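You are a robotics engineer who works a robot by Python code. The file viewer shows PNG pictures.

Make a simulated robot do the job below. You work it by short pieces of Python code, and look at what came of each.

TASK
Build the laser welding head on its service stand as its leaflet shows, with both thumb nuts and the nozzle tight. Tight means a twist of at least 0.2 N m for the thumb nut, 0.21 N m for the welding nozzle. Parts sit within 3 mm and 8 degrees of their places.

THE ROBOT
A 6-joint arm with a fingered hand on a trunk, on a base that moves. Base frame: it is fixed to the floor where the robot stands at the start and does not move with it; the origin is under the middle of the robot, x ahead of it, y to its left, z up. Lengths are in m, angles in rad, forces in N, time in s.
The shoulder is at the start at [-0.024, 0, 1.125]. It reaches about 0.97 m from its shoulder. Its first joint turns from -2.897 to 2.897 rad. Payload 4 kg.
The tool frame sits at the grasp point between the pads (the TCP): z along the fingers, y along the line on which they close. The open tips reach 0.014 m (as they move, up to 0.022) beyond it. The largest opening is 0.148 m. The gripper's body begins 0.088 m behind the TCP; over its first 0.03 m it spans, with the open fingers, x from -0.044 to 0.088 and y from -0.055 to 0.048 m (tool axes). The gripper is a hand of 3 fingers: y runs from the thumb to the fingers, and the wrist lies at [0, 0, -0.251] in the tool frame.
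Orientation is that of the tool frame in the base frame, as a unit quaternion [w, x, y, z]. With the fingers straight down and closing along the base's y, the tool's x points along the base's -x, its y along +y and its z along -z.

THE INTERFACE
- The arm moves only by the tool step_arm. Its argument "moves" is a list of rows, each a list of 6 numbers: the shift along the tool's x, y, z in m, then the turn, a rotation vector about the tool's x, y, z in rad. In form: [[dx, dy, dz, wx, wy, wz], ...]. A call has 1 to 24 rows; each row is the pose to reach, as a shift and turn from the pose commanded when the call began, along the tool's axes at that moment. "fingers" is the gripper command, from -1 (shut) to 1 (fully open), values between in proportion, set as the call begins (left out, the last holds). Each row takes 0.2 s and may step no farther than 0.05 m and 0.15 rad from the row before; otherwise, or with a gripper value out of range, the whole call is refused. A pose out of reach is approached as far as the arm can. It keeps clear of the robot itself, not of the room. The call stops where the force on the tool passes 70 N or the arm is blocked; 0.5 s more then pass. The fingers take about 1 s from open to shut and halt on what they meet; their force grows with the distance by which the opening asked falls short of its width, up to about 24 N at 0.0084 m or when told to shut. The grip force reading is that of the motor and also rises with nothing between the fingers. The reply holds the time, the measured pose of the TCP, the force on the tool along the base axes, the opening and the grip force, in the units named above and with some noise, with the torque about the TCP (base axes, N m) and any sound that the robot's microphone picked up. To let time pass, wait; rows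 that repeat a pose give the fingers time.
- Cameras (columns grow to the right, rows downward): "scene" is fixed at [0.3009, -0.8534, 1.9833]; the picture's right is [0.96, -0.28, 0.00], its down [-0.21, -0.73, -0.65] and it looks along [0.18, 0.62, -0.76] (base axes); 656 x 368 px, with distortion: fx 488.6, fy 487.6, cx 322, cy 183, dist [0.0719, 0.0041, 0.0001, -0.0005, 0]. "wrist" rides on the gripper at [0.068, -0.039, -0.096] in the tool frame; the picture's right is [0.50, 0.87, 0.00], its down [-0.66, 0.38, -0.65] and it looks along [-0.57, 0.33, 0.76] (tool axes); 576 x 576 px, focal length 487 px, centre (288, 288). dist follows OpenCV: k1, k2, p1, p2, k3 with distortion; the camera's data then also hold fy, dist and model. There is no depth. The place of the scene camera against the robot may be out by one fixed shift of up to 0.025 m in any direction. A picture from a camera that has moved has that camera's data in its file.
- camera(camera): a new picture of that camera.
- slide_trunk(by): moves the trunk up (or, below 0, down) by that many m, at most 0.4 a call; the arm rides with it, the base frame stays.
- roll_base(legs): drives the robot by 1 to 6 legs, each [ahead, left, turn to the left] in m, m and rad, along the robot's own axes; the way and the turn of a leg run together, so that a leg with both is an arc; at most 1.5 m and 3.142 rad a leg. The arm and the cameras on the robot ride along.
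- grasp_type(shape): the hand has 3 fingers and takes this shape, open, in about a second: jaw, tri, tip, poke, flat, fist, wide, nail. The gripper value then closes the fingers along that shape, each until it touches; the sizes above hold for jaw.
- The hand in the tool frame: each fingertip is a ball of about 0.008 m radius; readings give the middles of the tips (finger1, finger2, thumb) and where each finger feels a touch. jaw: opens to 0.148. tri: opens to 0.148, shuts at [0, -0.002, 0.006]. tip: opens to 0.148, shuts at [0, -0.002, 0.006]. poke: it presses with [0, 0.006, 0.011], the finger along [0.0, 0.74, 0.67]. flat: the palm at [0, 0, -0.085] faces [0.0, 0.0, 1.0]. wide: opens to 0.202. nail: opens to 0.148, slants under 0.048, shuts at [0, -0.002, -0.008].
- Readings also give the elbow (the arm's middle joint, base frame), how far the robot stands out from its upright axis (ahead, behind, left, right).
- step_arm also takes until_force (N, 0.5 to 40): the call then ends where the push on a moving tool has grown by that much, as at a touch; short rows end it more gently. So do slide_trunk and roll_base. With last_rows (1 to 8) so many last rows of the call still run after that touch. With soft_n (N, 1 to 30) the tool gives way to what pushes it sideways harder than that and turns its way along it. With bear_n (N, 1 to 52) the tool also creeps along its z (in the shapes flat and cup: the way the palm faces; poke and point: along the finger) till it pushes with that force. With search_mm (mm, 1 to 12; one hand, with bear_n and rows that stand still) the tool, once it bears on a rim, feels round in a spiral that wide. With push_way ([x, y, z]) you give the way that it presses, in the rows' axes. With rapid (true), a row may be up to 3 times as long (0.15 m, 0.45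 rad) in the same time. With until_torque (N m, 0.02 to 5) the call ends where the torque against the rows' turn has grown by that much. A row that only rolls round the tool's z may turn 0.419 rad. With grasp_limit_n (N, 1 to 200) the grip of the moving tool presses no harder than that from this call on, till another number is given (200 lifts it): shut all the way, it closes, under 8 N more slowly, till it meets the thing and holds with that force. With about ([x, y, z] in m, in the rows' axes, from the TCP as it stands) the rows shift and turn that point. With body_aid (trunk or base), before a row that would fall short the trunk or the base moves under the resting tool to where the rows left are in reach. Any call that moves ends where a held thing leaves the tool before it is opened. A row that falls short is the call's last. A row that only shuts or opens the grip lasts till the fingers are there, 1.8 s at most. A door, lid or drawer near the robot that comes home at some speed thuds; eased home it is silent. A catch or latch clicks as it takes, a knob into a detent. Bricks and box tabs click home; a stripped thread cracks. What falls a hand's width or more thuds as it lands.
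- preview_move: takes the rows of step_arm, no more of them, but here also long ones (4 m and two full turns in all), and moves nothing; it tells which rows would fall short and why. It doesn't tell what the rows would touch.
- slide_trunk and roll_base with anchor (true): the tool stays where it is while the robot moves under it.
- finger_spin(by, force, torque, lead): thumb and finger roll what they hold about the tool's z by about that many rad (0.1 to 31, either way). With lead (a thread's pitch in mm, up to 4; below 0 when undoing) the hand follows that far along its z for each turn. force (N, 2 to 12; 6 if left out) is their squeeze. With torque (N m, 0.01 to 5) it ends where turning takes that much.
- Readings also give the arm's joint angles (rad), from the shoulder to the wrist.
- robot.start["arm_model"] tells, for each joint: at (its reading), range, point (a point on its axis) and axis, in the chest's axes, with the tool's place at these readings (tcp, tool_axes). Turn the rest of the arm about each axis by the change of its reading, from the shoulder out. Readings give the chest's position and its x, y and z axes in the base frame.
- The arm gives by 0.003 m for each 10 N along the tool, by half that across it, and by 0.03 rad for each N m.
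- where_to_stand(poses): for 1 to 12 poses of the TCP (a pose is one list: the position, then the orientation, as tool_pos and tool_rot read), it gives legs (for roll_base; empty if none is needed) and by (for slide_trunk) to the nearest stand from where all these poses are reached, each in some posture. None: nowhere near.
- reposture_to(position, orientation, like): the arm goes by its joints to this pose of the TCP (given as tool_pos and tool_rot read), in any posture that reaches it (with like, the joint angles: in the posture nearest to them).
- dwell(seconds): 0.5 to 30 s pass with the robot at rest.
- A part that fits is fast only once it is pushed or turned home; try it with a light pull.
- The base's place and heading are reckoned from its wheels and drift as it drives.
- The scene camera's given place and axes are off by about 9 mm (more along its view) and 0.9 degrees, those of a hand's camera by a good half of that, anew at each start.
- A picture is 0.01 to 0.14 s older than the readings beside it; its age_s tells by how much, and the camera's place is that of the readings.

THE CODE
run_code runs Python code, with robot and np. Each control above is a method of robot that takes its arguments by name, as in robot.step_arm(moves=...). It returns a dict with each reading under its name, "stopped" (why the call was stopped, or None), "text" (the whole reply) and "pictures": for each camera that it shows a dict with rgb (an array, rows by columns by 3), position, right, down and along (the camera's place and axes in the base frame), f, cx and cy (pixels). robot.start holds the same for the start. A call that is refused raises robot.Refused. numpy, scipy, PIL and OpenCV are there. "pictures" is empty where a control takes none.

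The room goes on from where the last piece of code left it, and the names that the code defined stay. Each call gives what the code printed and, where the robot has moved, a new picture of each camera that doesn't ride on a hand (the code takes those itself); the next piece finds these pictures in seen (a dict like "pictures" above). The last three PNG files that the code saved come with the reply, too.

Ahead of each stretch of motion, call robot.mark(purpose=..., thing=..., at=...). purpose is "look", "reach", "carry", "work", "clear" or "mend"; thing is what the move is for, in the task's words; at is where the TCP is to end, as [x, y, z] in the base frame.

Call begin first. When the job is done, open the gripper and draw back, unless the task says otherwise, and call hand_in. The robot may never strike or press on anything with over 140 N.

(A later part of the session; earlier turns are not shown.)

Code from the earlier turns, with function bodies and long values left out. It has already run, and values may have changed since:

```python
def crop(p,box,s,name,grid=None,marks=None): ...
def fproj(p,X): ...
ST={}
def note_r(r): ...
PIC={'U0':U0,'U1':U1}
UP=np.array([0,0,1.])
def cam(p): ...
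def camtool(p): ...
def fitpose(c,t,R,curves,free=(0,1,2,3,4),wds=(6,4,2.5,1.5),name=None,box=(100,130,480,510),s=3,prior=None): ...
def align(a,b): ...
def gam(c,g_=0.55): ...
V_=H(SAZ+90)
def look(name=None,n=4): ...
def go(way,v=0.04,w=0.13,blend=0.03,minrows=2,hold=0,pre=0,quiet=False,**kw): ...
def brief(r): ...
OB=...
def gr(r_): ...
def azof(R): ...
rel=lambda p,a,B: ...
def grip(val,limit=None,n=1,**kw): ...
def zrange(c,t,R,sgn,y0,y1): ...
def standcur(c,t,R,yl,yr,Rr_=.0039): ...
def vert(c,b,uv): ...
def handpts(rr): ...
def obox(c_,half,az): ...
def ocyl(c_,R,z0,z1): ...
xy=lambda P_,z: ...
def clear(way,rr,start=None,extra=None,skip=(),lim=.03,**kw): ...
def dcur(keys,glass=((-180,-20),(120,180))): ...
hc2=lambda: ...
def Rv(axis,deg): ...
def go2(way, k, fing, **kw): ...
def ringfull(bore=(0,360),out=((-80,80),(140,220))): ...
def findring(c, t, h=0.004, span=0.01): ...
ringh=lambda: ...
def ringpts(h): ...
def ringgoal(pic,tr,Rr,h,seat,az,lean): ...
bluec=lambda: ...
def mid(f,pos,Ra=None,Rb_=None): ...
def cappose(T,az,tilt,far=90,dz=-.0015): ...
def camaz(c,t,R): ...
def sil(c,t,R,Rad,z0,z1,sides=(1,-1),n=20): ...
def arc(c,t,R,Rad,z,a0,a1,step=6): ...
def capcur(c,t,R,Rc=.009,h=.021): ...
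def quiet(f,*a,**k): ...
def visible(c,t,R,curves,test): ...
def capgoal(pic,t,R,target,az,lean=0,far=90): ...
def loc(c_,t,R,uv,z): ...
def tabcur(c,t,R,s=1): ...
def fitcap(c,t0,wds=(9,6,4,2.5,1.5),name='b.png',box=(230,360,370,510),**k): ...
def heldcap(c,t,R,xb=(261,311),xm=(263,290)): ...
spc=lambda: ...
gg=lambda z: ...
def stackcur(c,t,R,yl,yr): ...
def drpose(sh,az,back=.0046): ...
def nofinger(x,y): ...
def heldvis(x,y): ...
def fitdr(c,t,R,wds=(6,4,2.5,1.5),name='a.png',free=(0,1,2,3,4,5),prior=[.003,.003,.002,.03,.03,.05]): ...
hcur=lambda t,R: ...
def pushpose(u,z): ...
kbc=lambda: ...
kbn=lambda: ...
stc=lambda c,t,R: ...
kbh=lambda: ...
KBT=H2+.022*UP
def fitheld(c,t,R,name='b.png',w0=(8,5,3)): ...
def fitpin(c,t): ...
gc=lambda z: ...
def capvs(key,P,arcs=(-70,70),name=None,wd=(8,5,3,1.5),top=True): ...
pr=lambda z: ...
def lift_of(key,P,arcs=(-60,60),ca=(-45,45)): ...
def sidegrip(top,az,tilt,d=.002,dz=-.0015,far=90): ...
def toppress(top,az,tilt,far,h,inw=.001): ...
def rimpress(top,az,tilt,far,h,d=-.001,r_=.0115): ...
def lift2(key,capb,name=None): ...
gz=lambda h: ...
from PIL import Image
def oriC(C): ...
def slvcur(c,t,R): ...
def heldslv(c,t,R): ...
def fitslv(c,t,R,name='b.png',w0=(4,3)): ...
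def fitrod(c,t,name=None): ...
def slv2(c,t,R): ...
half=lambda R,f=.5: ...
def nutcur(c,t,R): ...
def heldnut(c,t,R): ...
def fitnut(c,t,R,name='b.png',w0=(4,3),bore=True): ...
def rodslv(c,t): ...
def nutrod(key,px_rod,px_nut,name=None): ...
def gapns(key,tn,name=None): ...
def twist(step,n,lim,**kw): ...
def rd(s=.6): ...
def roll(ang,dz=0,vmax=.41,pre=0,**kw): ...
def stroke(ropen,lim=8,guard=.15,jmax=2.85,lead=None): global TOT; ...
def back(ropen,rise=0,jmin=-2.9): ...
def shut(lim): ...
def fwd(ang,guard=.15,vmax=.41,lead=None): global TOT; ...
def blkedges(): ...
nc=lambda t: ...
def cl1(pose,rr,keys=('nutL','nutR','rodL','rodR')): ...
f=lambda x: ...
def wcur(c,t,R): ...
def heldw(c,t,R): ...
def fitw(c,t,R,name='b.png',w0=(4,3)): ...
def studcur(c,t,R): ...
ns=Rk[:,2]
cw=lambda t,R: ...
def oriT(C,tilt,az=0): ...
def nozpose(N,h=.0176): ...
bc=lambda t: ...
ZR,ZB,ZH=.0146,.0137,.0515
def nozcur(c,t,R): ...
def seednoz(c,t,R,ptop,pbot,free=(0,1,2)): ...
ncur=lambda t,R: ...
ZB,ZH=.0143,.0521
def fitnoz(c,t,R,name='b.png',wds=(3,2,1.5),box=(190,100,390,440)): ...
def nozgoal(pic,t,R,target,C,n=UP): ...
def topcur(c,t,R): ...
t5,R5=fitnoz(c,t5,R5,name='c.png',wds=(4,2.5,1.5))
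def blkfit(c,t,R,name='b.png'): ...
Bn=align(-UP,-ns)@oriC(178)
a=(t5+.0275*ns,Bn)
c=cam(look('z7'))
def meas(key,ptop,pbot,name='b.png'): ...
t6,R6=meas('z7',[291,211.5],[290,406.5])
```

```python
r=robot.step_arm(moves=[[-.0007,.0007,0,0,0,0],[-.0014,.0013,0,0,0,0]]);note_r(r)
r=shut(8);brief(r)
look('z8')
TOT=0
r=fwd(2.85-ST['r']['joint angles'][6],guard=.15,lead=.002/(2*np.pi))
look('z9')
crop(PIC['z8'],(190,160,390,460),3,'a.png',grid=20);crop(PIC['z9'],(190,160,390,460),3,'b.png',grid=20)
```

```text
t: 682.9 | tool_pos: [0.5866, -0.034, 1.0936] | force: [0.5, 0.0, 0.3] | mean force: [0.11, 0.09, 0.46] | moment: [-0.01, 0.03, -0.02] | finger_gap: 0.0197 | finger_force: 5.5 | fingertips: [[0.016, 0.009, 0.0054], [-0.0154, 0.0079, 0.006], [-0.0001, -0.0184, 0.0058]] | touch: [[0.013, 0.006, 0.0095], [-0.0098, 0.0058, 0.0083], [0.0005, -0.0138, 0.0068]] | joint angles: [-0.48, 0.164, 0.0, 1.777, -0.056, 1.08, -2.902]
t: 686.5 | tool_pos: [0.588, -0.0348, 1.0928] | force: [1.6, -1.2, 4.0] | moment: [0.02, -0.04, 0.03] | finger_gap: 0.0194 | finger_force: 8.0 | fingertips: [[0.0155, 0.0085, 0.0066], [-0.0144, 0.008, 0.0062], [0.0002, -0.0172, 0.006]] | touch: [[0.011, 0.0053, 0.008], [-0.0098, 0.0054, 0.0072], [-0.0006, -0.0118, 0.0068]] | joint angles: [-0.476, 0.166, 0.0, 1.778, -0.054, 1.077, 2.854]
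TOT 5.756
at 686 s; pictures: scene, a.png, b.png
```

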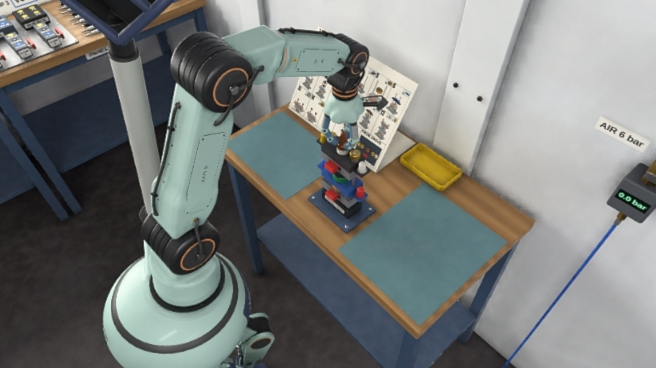

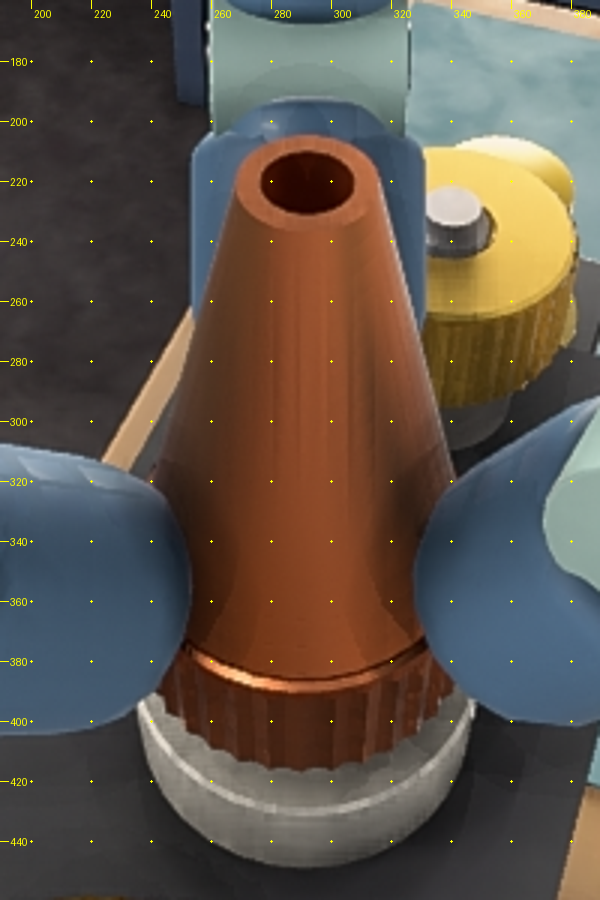

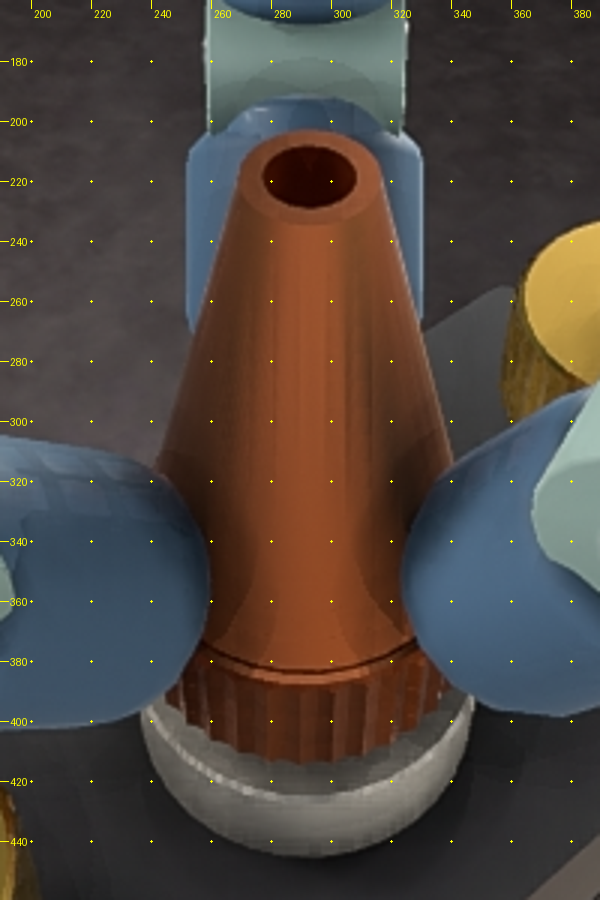

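```python
def meas(key,ptop,pbot,name='b.png'):
    c_=cam(PIC[key]);p_,Q=camtool(PIC[key]);t=p_+Q@[0,0,.0275];R=align(UP,ns)
    t,R=seednoz(c_,t,R,ptop,pbot)
    cu=nozcur(c_,t,R)
    (t,R),s=quiet(fitpose,gam(c_),t,R,cu,free=(0,1,2,3,4),wds=(2.5,1.5),name=name,box=(190,160,390,460),s=3,prior=[.003,.003,.002,.005,.005,.05])
    (tw_,_),s2=quiet(fitpose,gam(c_),t-.015*ns,R,arc(c_,t,R,.016,.0004,-50,50,4),free=(2,),wds=(10,6,3,1.5))
    print(key,'in tool',(Q.T@(t-p_)*1000).round(1),'z',t[2].round(4),'tilt',np.degrees(R[:2,2]).round(2),'over ring bottom mm',round((t-tw_)[2]*1000,2),s.split('med')[1][:14],s2.split('med')[1][:14])
    return t,R
meas('z8',[292,220.3],[291.5,416],'a.png');meas('z9',[293,218.3],[292,413.5]);
```

```text
z8 in tool [ 0.6 -0.  27.2] z 1.0684 tilt [ 0.33 -0.53] over ring bottom mm 16.91  0.13 p80 0.24  0.44 p80 0.79
z9 in tool [-0.3  0.2 27.6] z 1.0664 tilt [ 0.17 -0.69] over ring bottom mm 16.26  0.13 p80 0.21  0.46 p80 0.95
at 686 s; pictures: a.png, b.png
```

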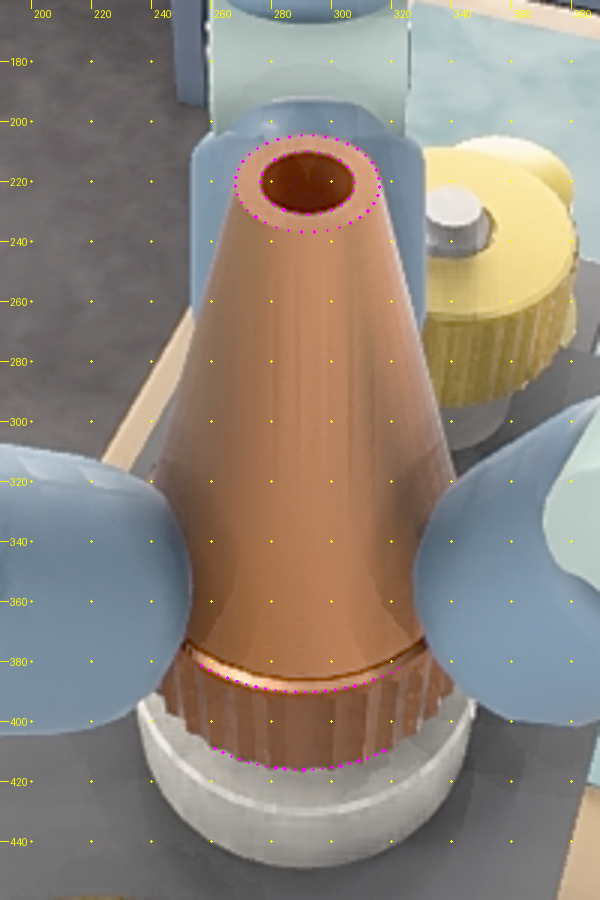

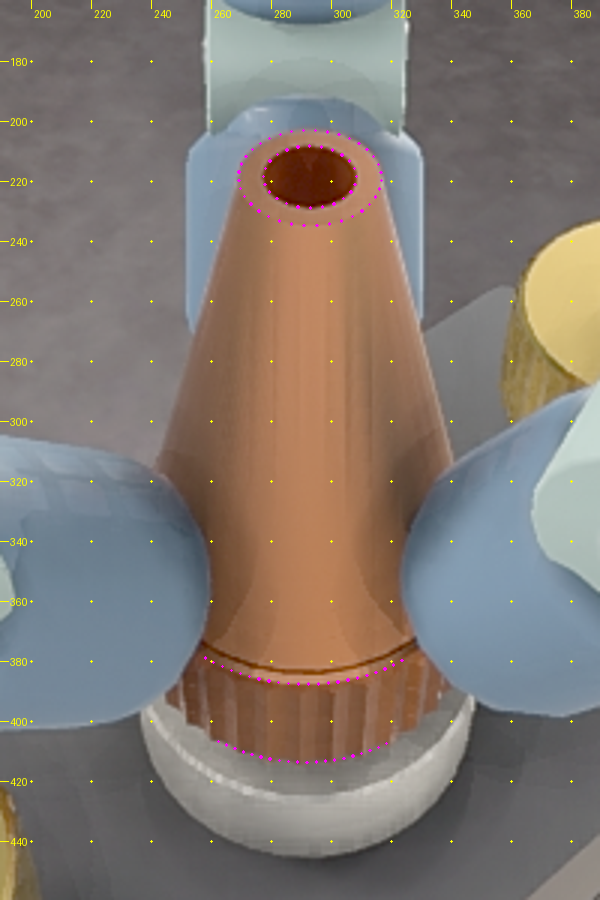

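```python
L2=.0011/(2*np.pi)
r=back(.0228,.0006)
if not r['stopped']:
    shut(8);r=fwd(2.85-ST['r']['joint angles'][6],lead=L2)
look('z10');crop(PIC['z10'],(190,160,390,460),3,'a.png',grid=20)
```

```text
t: 691.5 | tool_pos: [0.5858, -0.0355, 1.0928] | force: [0.1, -0.6, 0.3] | moment: [0.01, -0.02, 0.02] | finger_gap: 0.0285 | finger_force: 0.0 | fingertips: [[0.0201, 0.0111, 0.0065], [-0.0197, 0.0111, 0.0064], [-0.0001, -0.0218, 0.0062]] | joint angles: [-0.476, 0.168, 0.0, 1.775, -0.051, 1.082, -2.913]
t: 696.0 | tool_pos: [0.5865, -0.034, 1.0922] | force: [-0.5, -2.0, 0.4] | moment: [-0.05, -0.02, 0.04] | finger_gap: 0.0186 | finger_force: 7.6 | fingertips: [[0.0148, 0.0099, 0.0062], [-0.0128, 0.0086, 0.0064], [0.0, -0.0164, 0.0056]] | touch: [[0.01, 0.0073, 0.0071], [-0.0088, 0.0062, 0.0073], [-0.0011, -0.011, 0.0072]] | joint angles: [-0.48, 0.168, 0.0, 1.778, -0.058, 1.075, 2.859]
TOT 11.524000000000001
at 696 s; pictures: scene, a.png
```

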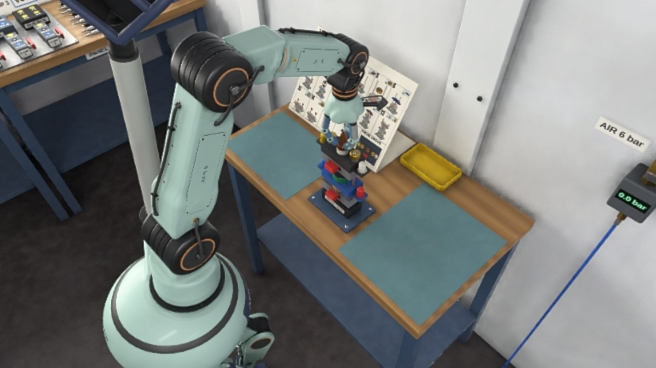

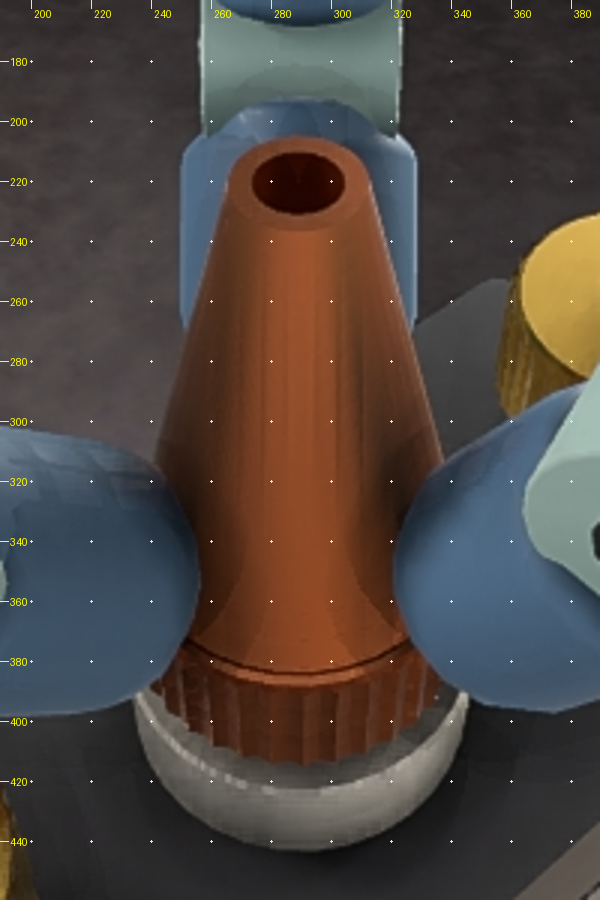

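```python
meas('z10',[289.3,220.3],[289.5,414]);
```

```text
z10 in tool [-0.2  0.9 28.3] z 1.0655 tilt [ 0.15 -0.57] over ring bottom mm 15.01  0.1 p80 0.23   0.48 p80 0.82
at 696 s; pictures: b.png
```

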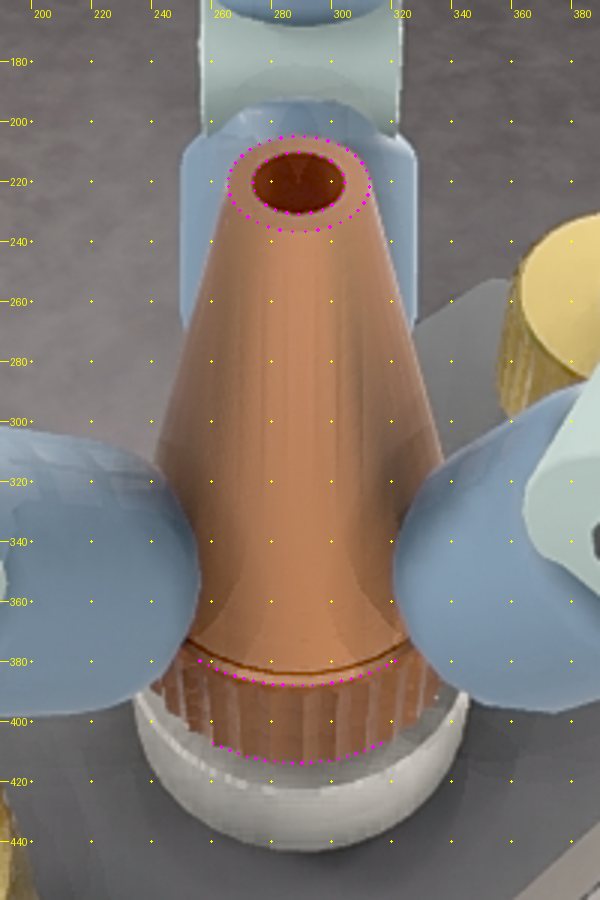

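```python
L2=.0014/(2*np.pi)
r=back(.0228,-.0004)
if not r['stopped']:
    shut(8);r=fwd(2.85-ST['r']['joint angles'][6],lead=L2,guard=.12)
look('z11');crop(PIC['z11'],(190,160,390,460),3,'a.png',grid=20)
```

```text
t: 700.9 | tool_pos: [0.5877, -0.0339, 1.0909] | force: [-0.6, -0.1, 0.8] | moment: [0.02, 0.03, 0.03] | finger_gap: 0.0292 | finger_force: 0.0 | fingertips: [[0.0198, 0.0108, 0.006], [-0.02, 0.0124, 0.0058], [-0.0002, -0.0213, 0.0057]] | joint angles: [-0.478, 0.171, 0.0, 1.777, -0.056, 1.079, -2.901]
t: 705.6 | tool_pos: [0.5874, -0.035, 1.0919] | force: [-0.5, -0.4, -0.4] | moment: [0.02, -0.02, 0.0] | finger_gap: 0.019 | finger_force: 5.2 | fingertips: [[0.0151, 0.0088, 0.0062], [-0.014, 0.008, 0.006], [-0.0003, -0.0166, 0.0062]] | touch: [[0.0114, 0.0078, 0.0081], [-0.0083, 0.0046, 0.0073], [0.0, -0.0107, 0.007]] | joint angles: [-0.478, 0.168, 0.0, 1.784, -0.058, 1.07, 2.847]
TOT 17.267000000000003
at 706 s; pictures: scene, a.png
```

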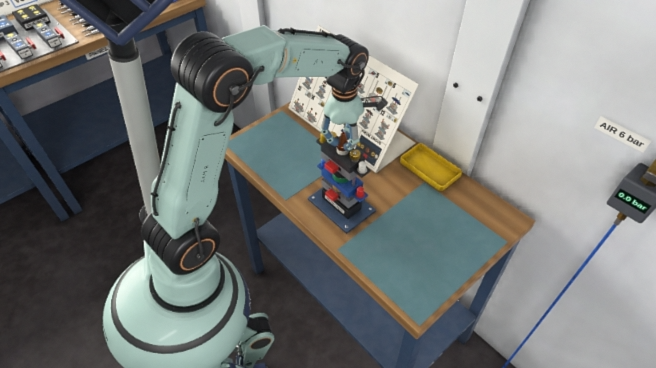

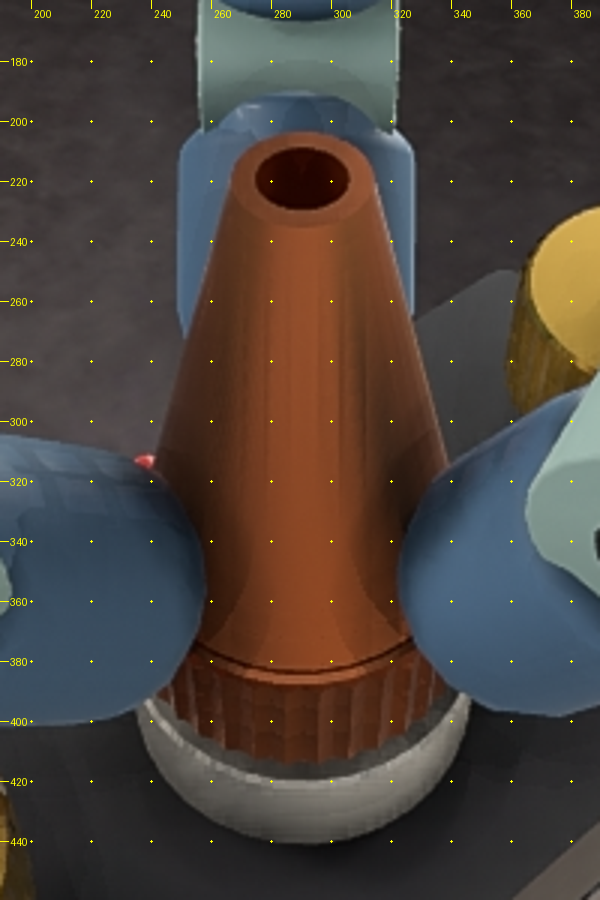

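```python
meas('z11',[290.3,219],[290,413.5]);
crop(gam(cam(PIC['z11'])),(225,370,355,450),8,'a.png',grid=20)
```

```text
z11 in tool [-0.2  0.5 27.7] z 1.064 tilt [ 0.13 -0.66] over ring bottom mm 13.71  0.1 p80 0.21   0.39 p80 0.61
at 706 s; pictures: b.png, a.png
```

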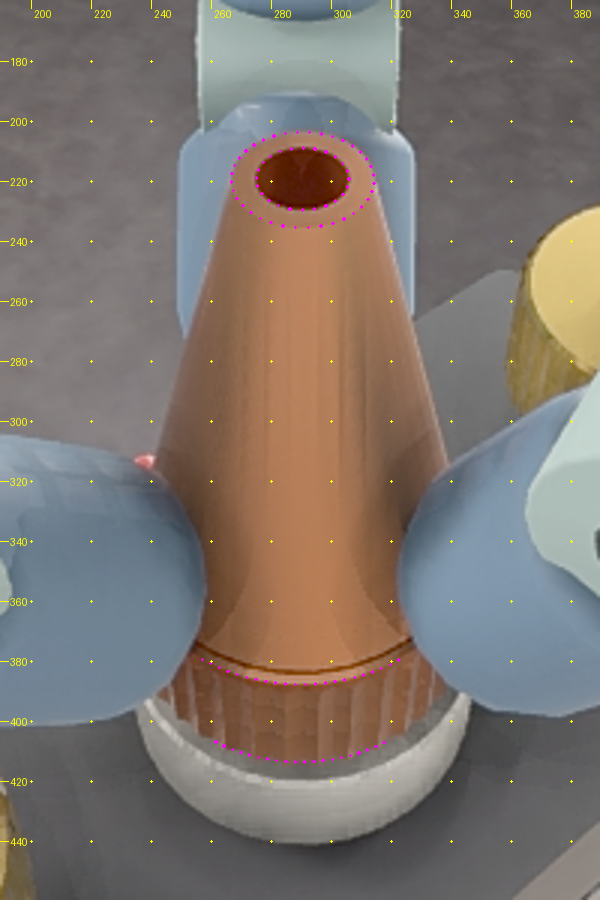

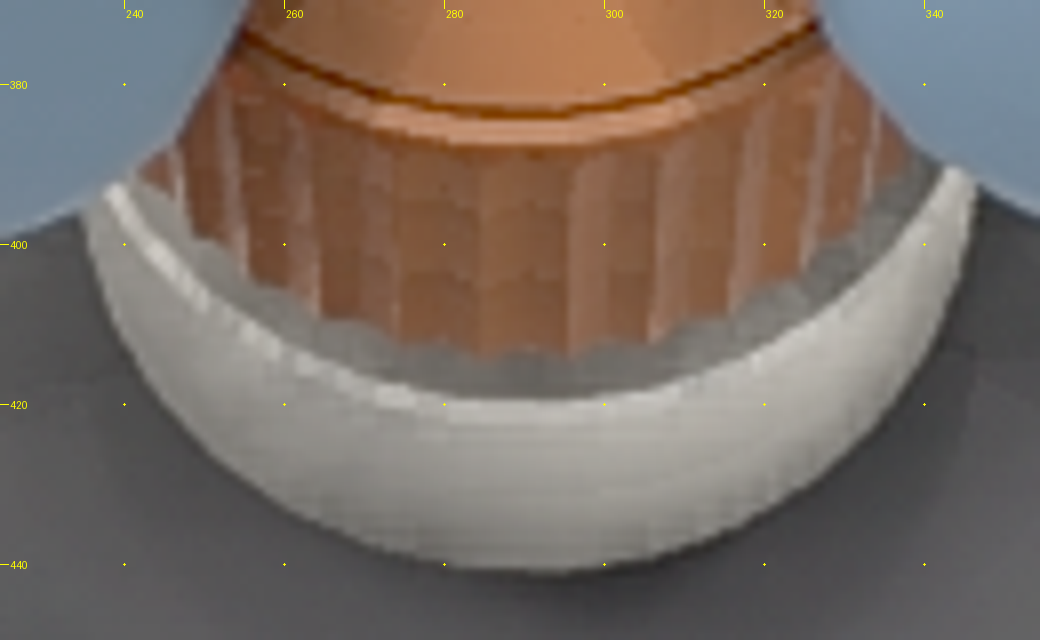

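```python
L2=.0015/(2*np.pi)
r=back(.0228,-.0005)
if not r['stopped']:
    shut(9);r=fwd(2.85-ST['r']['joint angles'][6],lead=L2,guard=.10,vmax=.3)
look('z12');crop(PIC['z12'],(190,160,390,460),3,'a.png',grid=20)
```

```text
t: 710.7 | tool_pos: [0.5872, -0.0341, 1.0897] | force: [-0.6, -0.1, 0.6] | moment: [-0.02, -0.01, -0.01] | finger_gap: 0.0291 | finger_force: 0.0 | fingertips: [[0.0198, 0.0126, 0.0059], [-0.0203, 0.0129, 0.0065], [0.0001, -0.0223, 0.0063]] | joint angles: [-0.476, 0.173, 0.0, 1.778, -0.054, 1.075, -2.901]
t: 714.6 | tool_pos: [0.586, -0.0342, 1.0908] | force: [-0.9, 2.8, 2.5] | moment: [0.04, -0.04, 0.12] | finger_gap: 0.0202 | finger_force: 8.7 | fingertips: [[0.0144, 0.0083, 0.0048], [-0.0134, 0.0103, 0.0054], [-0.0002, -0.0165, 0.0043]] | touch: [[0.0093, 0.0055, 0.0064], [-0.0107, 0.0085, 0.0068], [0.0007, -0.0126, 0.0065]] | joint angles: [-0.478, 0.168, 0.0, 1.784, -0.056, 1.07, 0.155] | stopped in row 12: the torque grew by the amount asked; the commanded pose is now the measured one
TOT 20.318
at 715 s; pictures: scene, a.png
```

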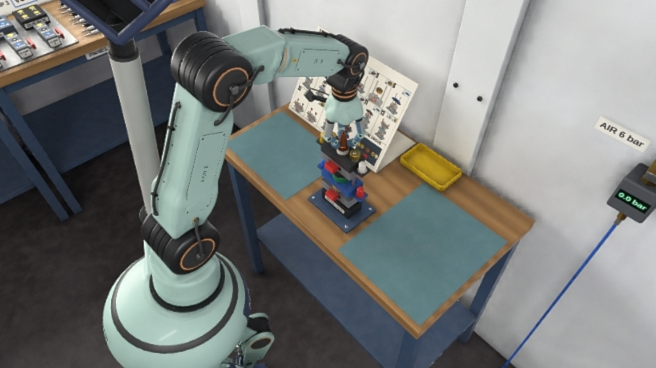

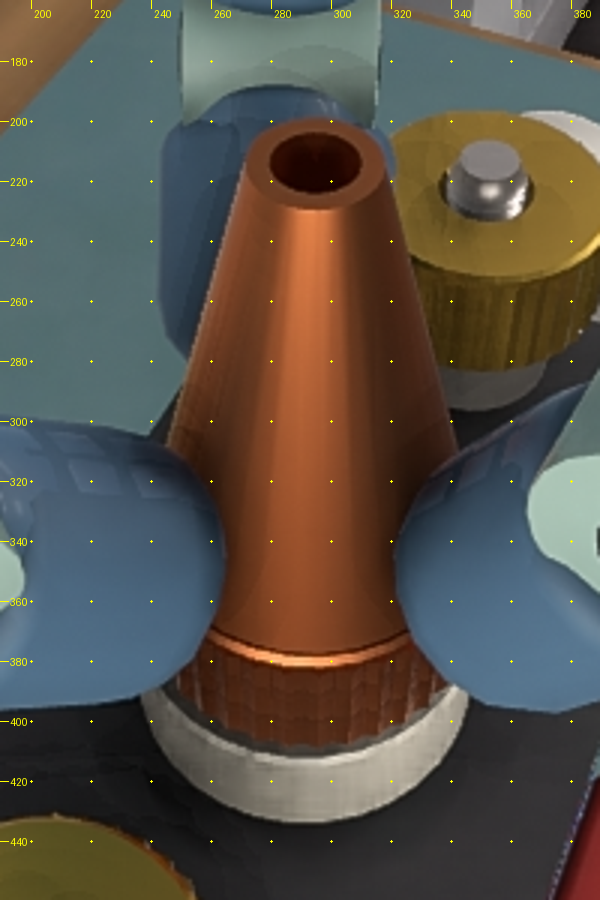

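```python
r=robot.step_arm(moves=[[0]*6]*2,fingers=-1,grasp_limit_n=24);note_r(r);brief(r)
m0=r['moment'][2]
look('z13')
j0=r['joint angles'][6]
rows=[[0,0,float(L2*a),0,0,float(a)] for a in np.cumsum([.04]*4+[.06]*20)]
r=robot.step_arm(moves=rows,until_torque=float(np.clip(.285-m0,.12,.25)));note_r(r);brief(r);print(r['joint angles'][6]-j0)
look('z14')
crop(PIC['z13'],(190,160,390,460),3,'a.png',grid=20);crop(PIC['z14'],(190,160,390,460),3,'b.png',grid=20)
```

```text
t: 715.2 | tool_pos: [0.5861, -0.0342, 1.0909] | force: [0.1, 3.3, 2.2] | mean force: [-0.05, 2.56, 2.01] | moment: [0.06, -0.07, 0.22] | finger_gap: 0.0202 | finger_force: 24.0 | fingertips: [[0.0136, 0.0097, 0.0056], [-0.0153, 0.0099, 0.0069], [0.0001, -0.0158, 0.0041]] | touch: [[0.0096, 0.0075, 0.0095], [-0.0126, 0.0059, 0.0101], [-0.0001, -0.0129, 0.0068]] | joint angles: [-0.478, 0.168, 0.0, 1.785, -0.056, 1.066, 0.154]
t: 717.8 | tool_pos: [0.5876, -0.0343, 1.0906] | force: [0.2, 1.0, 0.5] | moment: [-0.07, -0.13, 0.26] | finger_gap: 0.0195 | finger_force: 24.2 | fingertips: [[0.0134, 0.0081, 0.0044], [-0.0136, 0.0117, 0.0065], [-0.0004, -0.015, 0.0041]] | touch: [[0.0081, 0.0057, 0.0057], [-0.0131, 0.0078, 0.0116], [-0.0007, -0.0108, 0.0063]] | joint angles: [-0.48, 0.168, 0.0, 1.784, -0.059, 1.068, 0.482] | stopped in row 8: the torque grew by the amount asked; the commanded pose is now the measured one
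0.32799999999999996
at 718 s; pictures: scene, a.png, b.png
```

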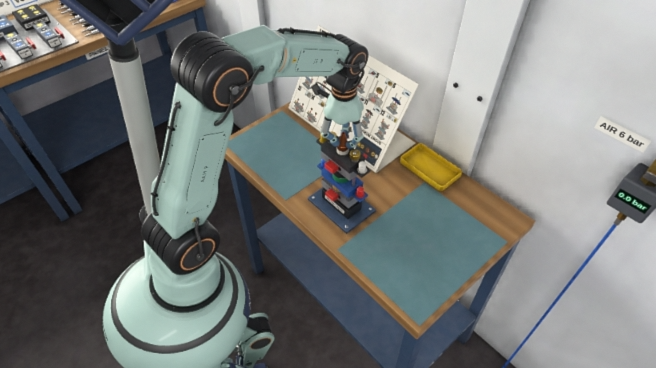

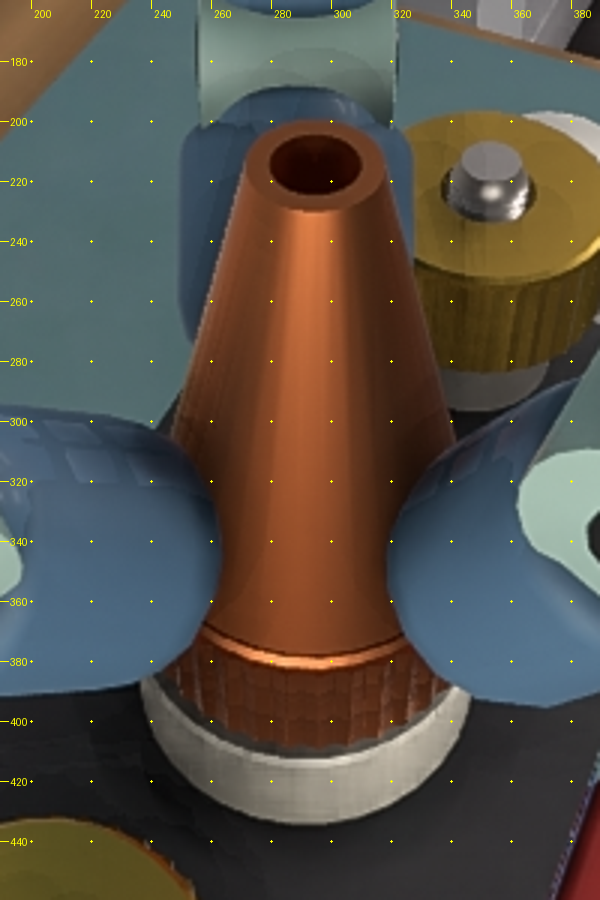

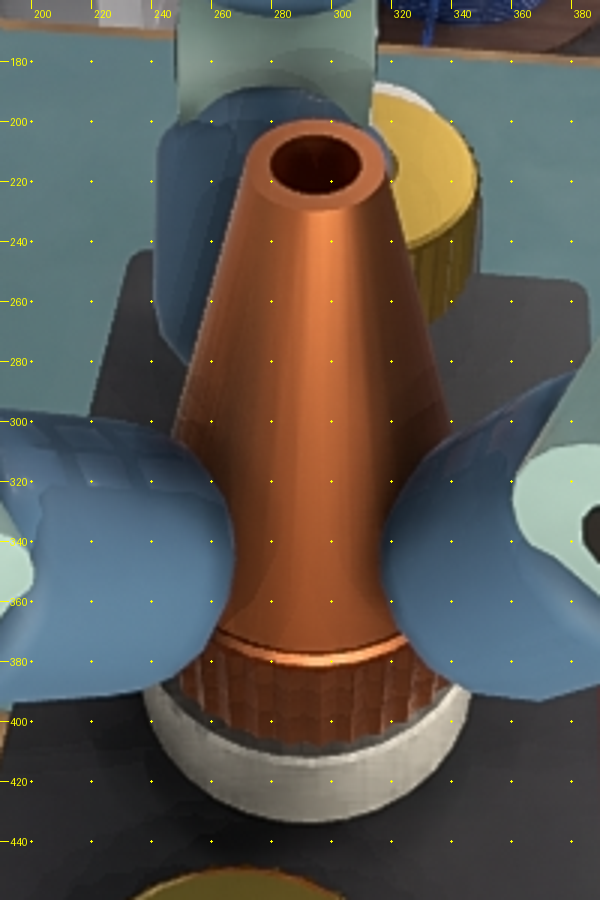

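```python
for i in range(4):
    r=robot.dwell(seconds=.5);note_r(r);print(r['moment'],r['mean force'],r.get('heard'),r['touch'])
meas('z14',[294.7,214.3],[293,408.5]);
Image.fromarray(PIC['z14']['rgb']).save('a.png')
```

```text
[0.03, 0.09, -0.02] [0.02, -2.59, 1.32] None [[-0.0024, 0.0104, -0.0048], None, [-0.0029, -0.0112, 0.0047]]
[-0.04, 0.25, 0.03] [-4.38, -7.42, 2.57] None [[-0.0027, 0.0088, -0.0085], None, [-0.0018, -0.0103, 0.0035]]
[0.01, 0.29, 0.04] [-5.01, -7.87, 4.5] None [[-0.0029, 0.0102, -0.0078], None, [-0.0009, -0.0104, 0.005]]
[0.01, 0.28, 0.03] [-5.44, -8.14, 4.52] None [[-0.0034, 0.01, -0.0091], None, [-0.0019, -0.0103, 0.0052]]
z14 in tool [-2.4  0.5 28.4] z 1.0624 tilt [ 0.36 -0.64] over ring bottom mm 12.46  0.12 p80 0.25  0.7 p80 0.97
at 720 s; pictures: scene, b.png, a.png
```

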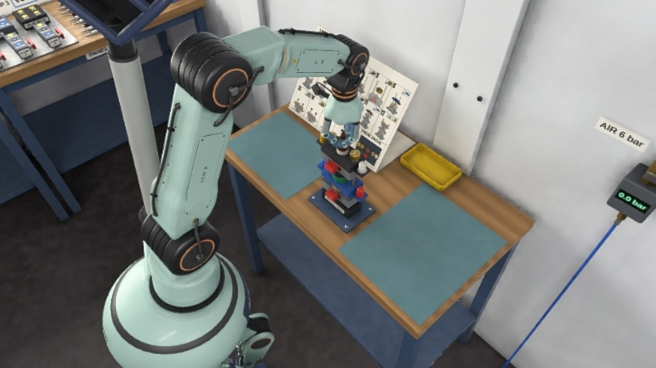

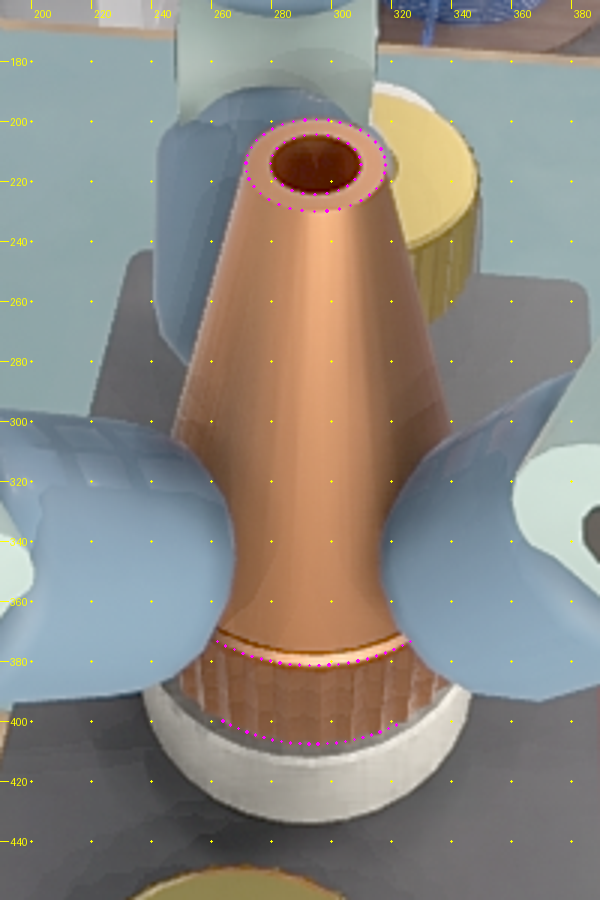

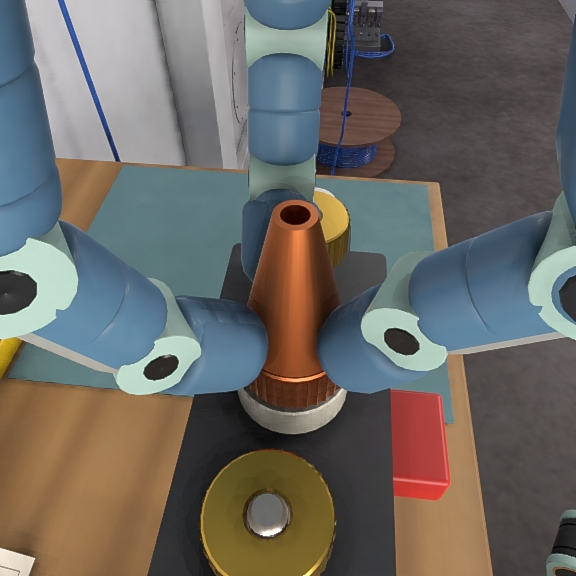

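```python
brief(ST['r'])
look('z15');Image.fromarray(PIC['z15']['rgb']).save('a.png')
robot.mark(purpose='mend',thing='welding nozzle',at=ST['cmd'][0].tolist())
r=grip(gr(.0235),limit=200)
look('z16');Image.fromarray(PIC['z16']['rgb']).save('b.png')
```

```text
t: 719.8 | tool_pos: [0.5841, -0.0358, 1.0936] | force: [-5.7, -7.3, 4.4] | mean force: [-5.44, -8.14, 4.52] | moment: [0.01, 0.28, 0.03] | finger_gap: 0.0103 | finger_force: 24.5 | fingertips: [[-0.0134, 0.0101, -0.0059], [-0.008, -0.0085, -0.0006], [0.0006, -0.0132, 0.0044]] | touch: [[-0.0034, 0.01, -0.0091], -, [-0.0019, -0.0103, 0.0052]] | joint angles: [-0.475, 0.168, 0.0, 1.78, -0.049, 1.086, 0.48]
t: 722.4 | tool_pos: [0.5834, -0.0396, 1.0941] | force: [0.4, 0.2, -0.1] | mean force: [0.93, -1.99, 1.03] | moment: [-0.03, -0.01, 0.04] | finger_gap: 0.0315 | finger_force: 0.1 | fingertips: [[0.0225, 0.0121, 0.0059], [-0.021, 0.0111, 0.0065], [-0.0004, -0.0231, 0.0066]] | joint angles: [-0.466, 0.166, 0.0, 1.777, -0.04, 1.1, 0.469]
at 722 s; pictures: scene, a.png, b.png
```

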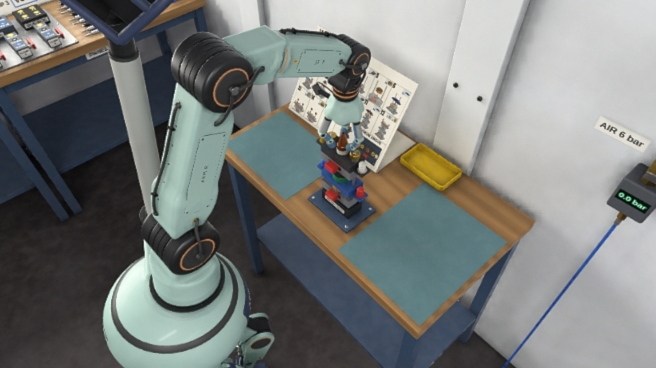

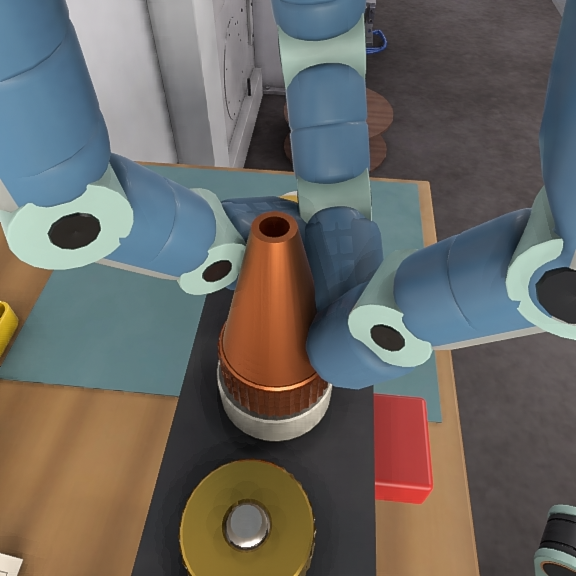

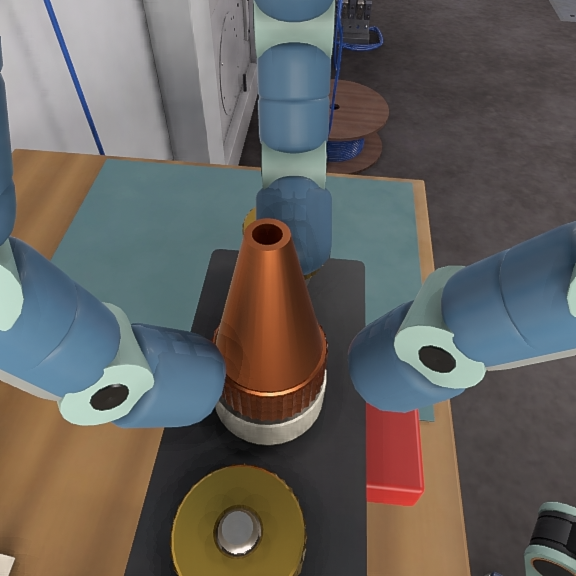

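```python
crop(PIC['z16'],(170,190,370,470),3,'a.png',grid=20)
t7,R7=meas('z16',[267.3,234.3],[271.5,422]);
meas('z12',[294.7,213.7],[292,408.3],'c.png');meas('z13',[294.7,214.3],[292.5,409],'c.png');
print(azof(ST['cmd'][1]))
for h in(.027,.029):
    print(h)
    for C in list(range(40,75,4))+list(range(103,128,4)):
        print(' ',C,[f(cl1((KBT+h*UP,oriC(C)),rr)) for rr in(.0195,.024)])
```

```text
z16 in tool [ 2.7  5.2 30.7] z 1.0623 tilt [ 0.34 -0.65] over ring bottom mm 12.55  0.11 p80 0.19  0.62 p80 0.89
z12 in tool [-2.   0.7 28.2] z 1.0625 tilt [ 0.43 -0.9 ] over ring bottom mm 12.17  0.1 p80 0.24   0.48 p80 0.69
z13 in tool [-2.   0.5 28.2] z 1.0633 tilt [ 0.38 -0.79] over ring bottom mm 12.25  0.1 p80 0.2 s  0.52 p80 0.73
90.55249575804704
0.027
  40 [(0.6, 'nutL', 'th0'), (-3.0, 'nutL', 'th0')]
  44 [(1.2, 'nutL', 'th0'), (-2.2, 'nutL', 'th0')]
  48 [(1.9, 'nutL', 'th0'), (-1.1, 'nutL', 'th0')]
  52 [(2.9, 'nutL', 'th0'), (0.2, 'nutL', 'th0')]
  56 [(1.8, 'nutR', 'f20'), (0.1, 'nutR', 'f20')]
  60 [(0.6, 'nutR', 'f20'), (-1.3, 'nutR', 'f20')]
  64 [(-0.4, 'nutR', 'f20'), (-2.6, 'nutR', 'f20')]
  68 [(-1.1, 'nutR', 'f20'), (-3.7, 'nutR', 'f20')]
  72 [(-1.5, 'nutR', 'f20'), (-4.5, 'nutR', 'f20')]
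  103 [(-0.9, 'nutR', 'f20'), (-3.4, 'nutR', 'f20')]
  107 [(-0.1, 'nutR', 'f20'), (-2.3, 'nutR', 'f20')]
  111 [(0.9, 'nutR', 'f20'), (-0.9, 'nutR', 'f20')]
  115 [(1.5, 'nutL', 'f10'), (0.2, 'nutL', 'f10')]
  119 [(0.2, 'nutL', 'f10'), (-1.3, 'nutL', 'f10')]
  123 [(-0.9, 'nutL', 'f10'), (-2.5, 'nutL', 'f10')]
  127 [(-1.7, 'nutL', 'f10'), (-3.6, 'nutL', 'f10')]
0.029
  40 [(1.1, 'nutL', 'th0'), (-2.3, 'nutL', 'th0')]
  44 [(1.6, 'nutL', 'th0'), (-1.5, 'nutL', 'th0')]
  48 [(2.4, 'nutL', 'th0'), (-0.5, 'nutL', 'th0')]
  52 [(3.2, 'nutL', 'th0'), (0.7, 'nutL', 'th0')]
  56 [(2.9, 'nutR', 'f20'), (0.7, 'nutR', 'f20')]
  60 [(1.8, 'nutR', 'f20'), (-0.7, 'nutR', 'f20')]
  64 [(1.0, 'nutR', 'f20'), (-1.9, 'nutR', 'f20')]
  68 [(0.3, 'nutR', 'f20'), (-2.8, 'nutR', 'f20')]
  72 [(-0.2, 'nutR', 'f20'), (-3.4, 'nutR', 'f20')]
  103 [(0.5, 'nutR', 'f20'), (-2.5, 'nutR', 'f20')]
  107 [(1.2, 'nutR', 'f20'), (-1.5, 'nutR', 'f20')]
  111 [(2.1, 'nutR', 'f20'), (-0.3, 'nutR', 'f20')]
  115 [(2.6, 'nutL', 'f10'), (0.7, 'nutL', 'f10')]
  119 [(1.5, 'nutL', 'f10'), (-0.8, 'nutL', 'f10')]
  123 [(0.5, 'nutL', 'f10'), (-2.1, 'nutL', 'f10')]
  127 [(-0.2, 'nutL', 'f10'), (-3.1, 'nutL', 'f10')]
at 722 s; pictures: a.png, b.png, c.png
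```

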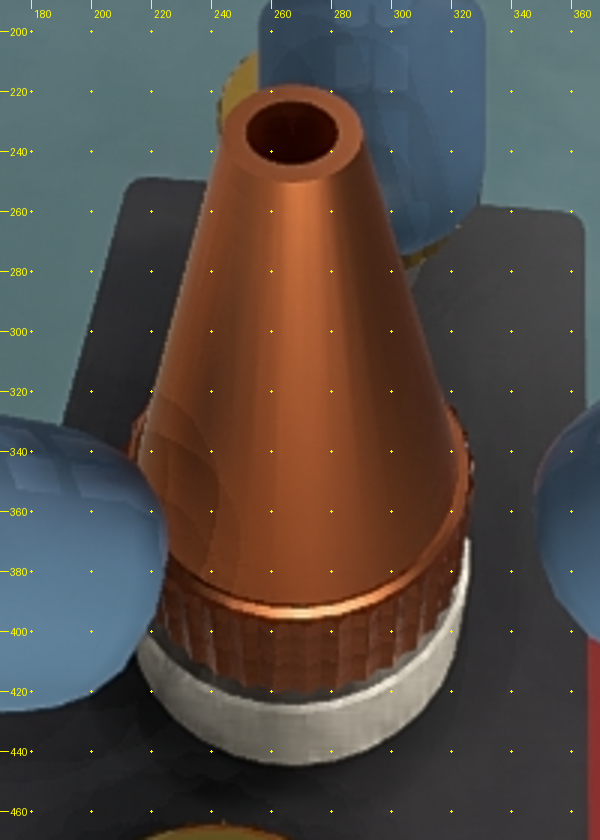

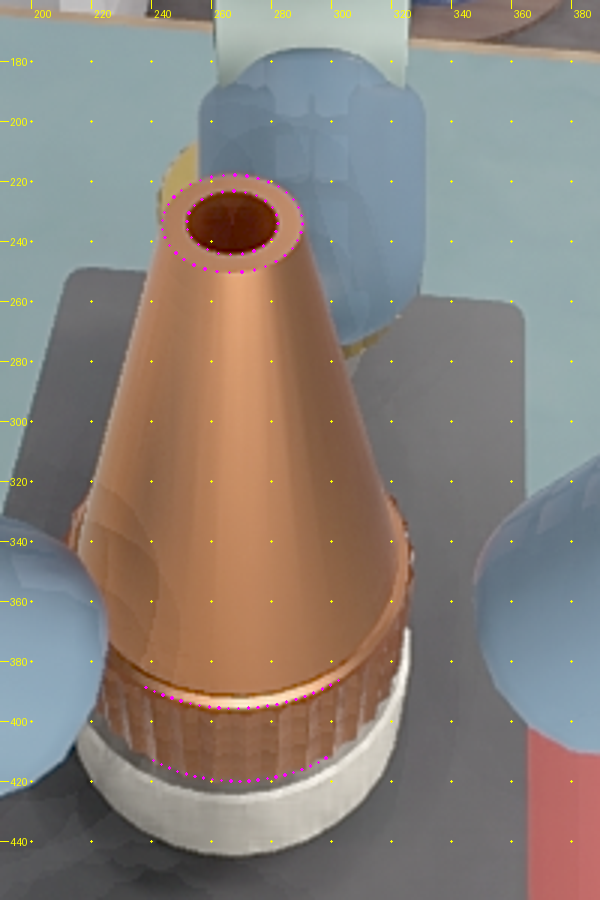

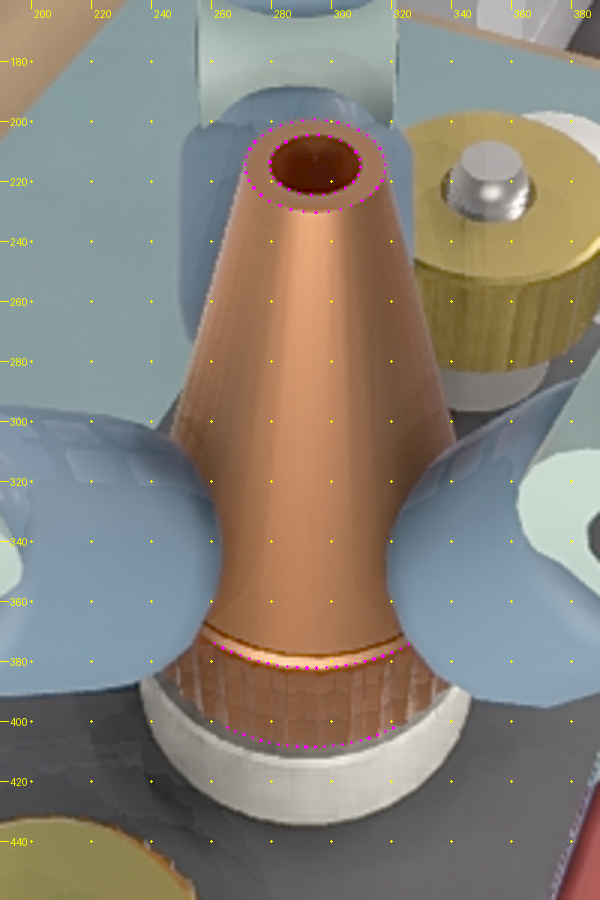

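```python
Bn=align(-UP,-ns)@oriC(56)
robot.mark(purpose='mend',thing='welding nozzle',at=(t7+.0173*ns).tolist())
p0,R0=ST['cmd']
a1=(t7+.030*ns,align(-UP,-ns)@oriC(82));a2=(t7+.027*ns,Bn)
go([a1,a2],v=.004,w=.12,blend=.002)
c=cam(look('z17'))
crop(PIC['z17'],(190,160,390,460),3,'a.png',grid=20,marks=fproj(c,np.vstack([k[0] for k in nozcur(c,t7,R7)])@R7.T+t7))
```

```text
t: 724.2 | tool_pos: [0.592, -0.0312, 1.0877] | force: [0.5, -0.5, 1.7] | moment: [-0.03, -0.01, 0.03] | finger_gap: 0.0309 | finger_force: 0.0 | fingertips: [[0.0191, 0.0116, 0.0068], [-0.021, 0.0122, 0.0061], [-0.0004, -0.0231, 0.0066]] | touch: [-, [-0.0162, 0.008, 0.0094], -] | joint angles: [-0.489, 0.175, 0.0, 1.785, -0.079, 1.045, 1.115]
  err mm [ 5.5  3.8 -1.3] deg [-0.23 -1.66 -0.06]
at 724 s; pictures: scene, a.png
```

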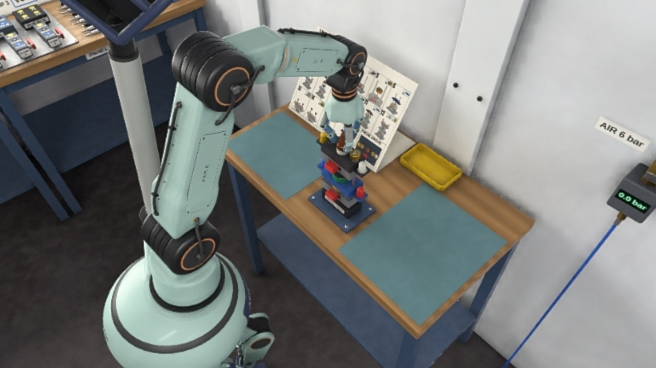

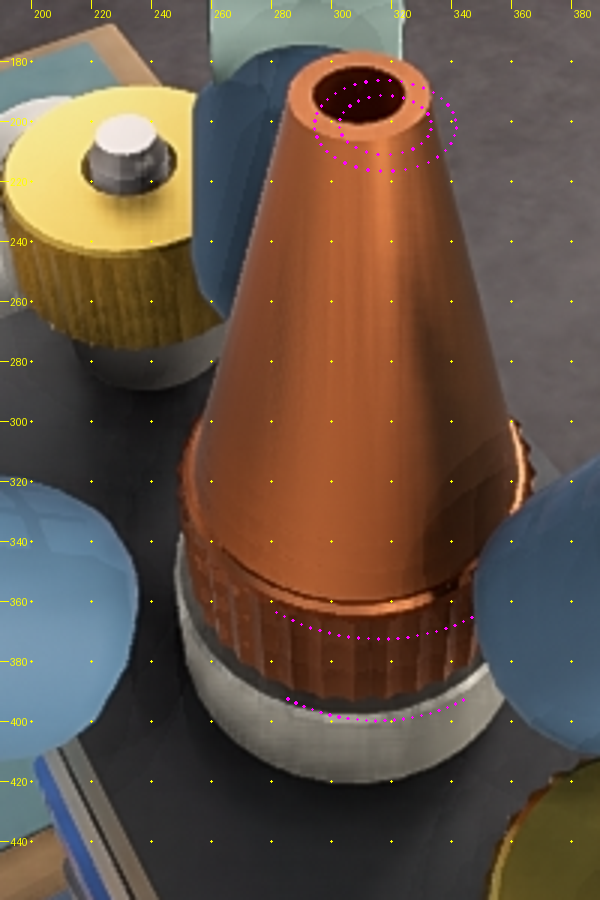

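```python
t8,R8=meas('z17',[309.3,191],[309,392.5])
a2=(t8+.0265*ns,Bn)
go([a2],v=.004,w=.12)
c=cam(look('z18'))
crop(PIC['z18'],(190,160,390,460),3,'a.png',grid=20,marks=fproj(c,np.vstack([k[0] for k in nozcur(c,t8,R8)])@R8.T+t8))
```

```text
z17 in tool [-6.3 -1.7 24.7] z 1.0635 tilt [ 0.37 -0.76] over ring bottom mm 13.0  0.14 p80 0.24  0.5 p80 0.75 
t: 724.9 | tool_pos: [0.5869, -0.0346, 1.0898] | force: [0.8, 0.4, 0.3] | moment: [-0.03, 0.01, 0.01] | finger_gap: 0.0309 | finger_force: 0.1 | fingertips: [[0.0191, 0.0116, 0.0068], [-0.021, 0.0122, 0.0061], [-0.0004, -0.0231, 0.0066]] | joint angles: [-0.475, 0.171, 0.0, 1.784, -0.052, 1.072, 1.087]
  err mm [-1.2  2.  -0.8] deg [ 0.31 -0.07 -0.02]
at 725 s; pictures: scene, b.png, a.png
```

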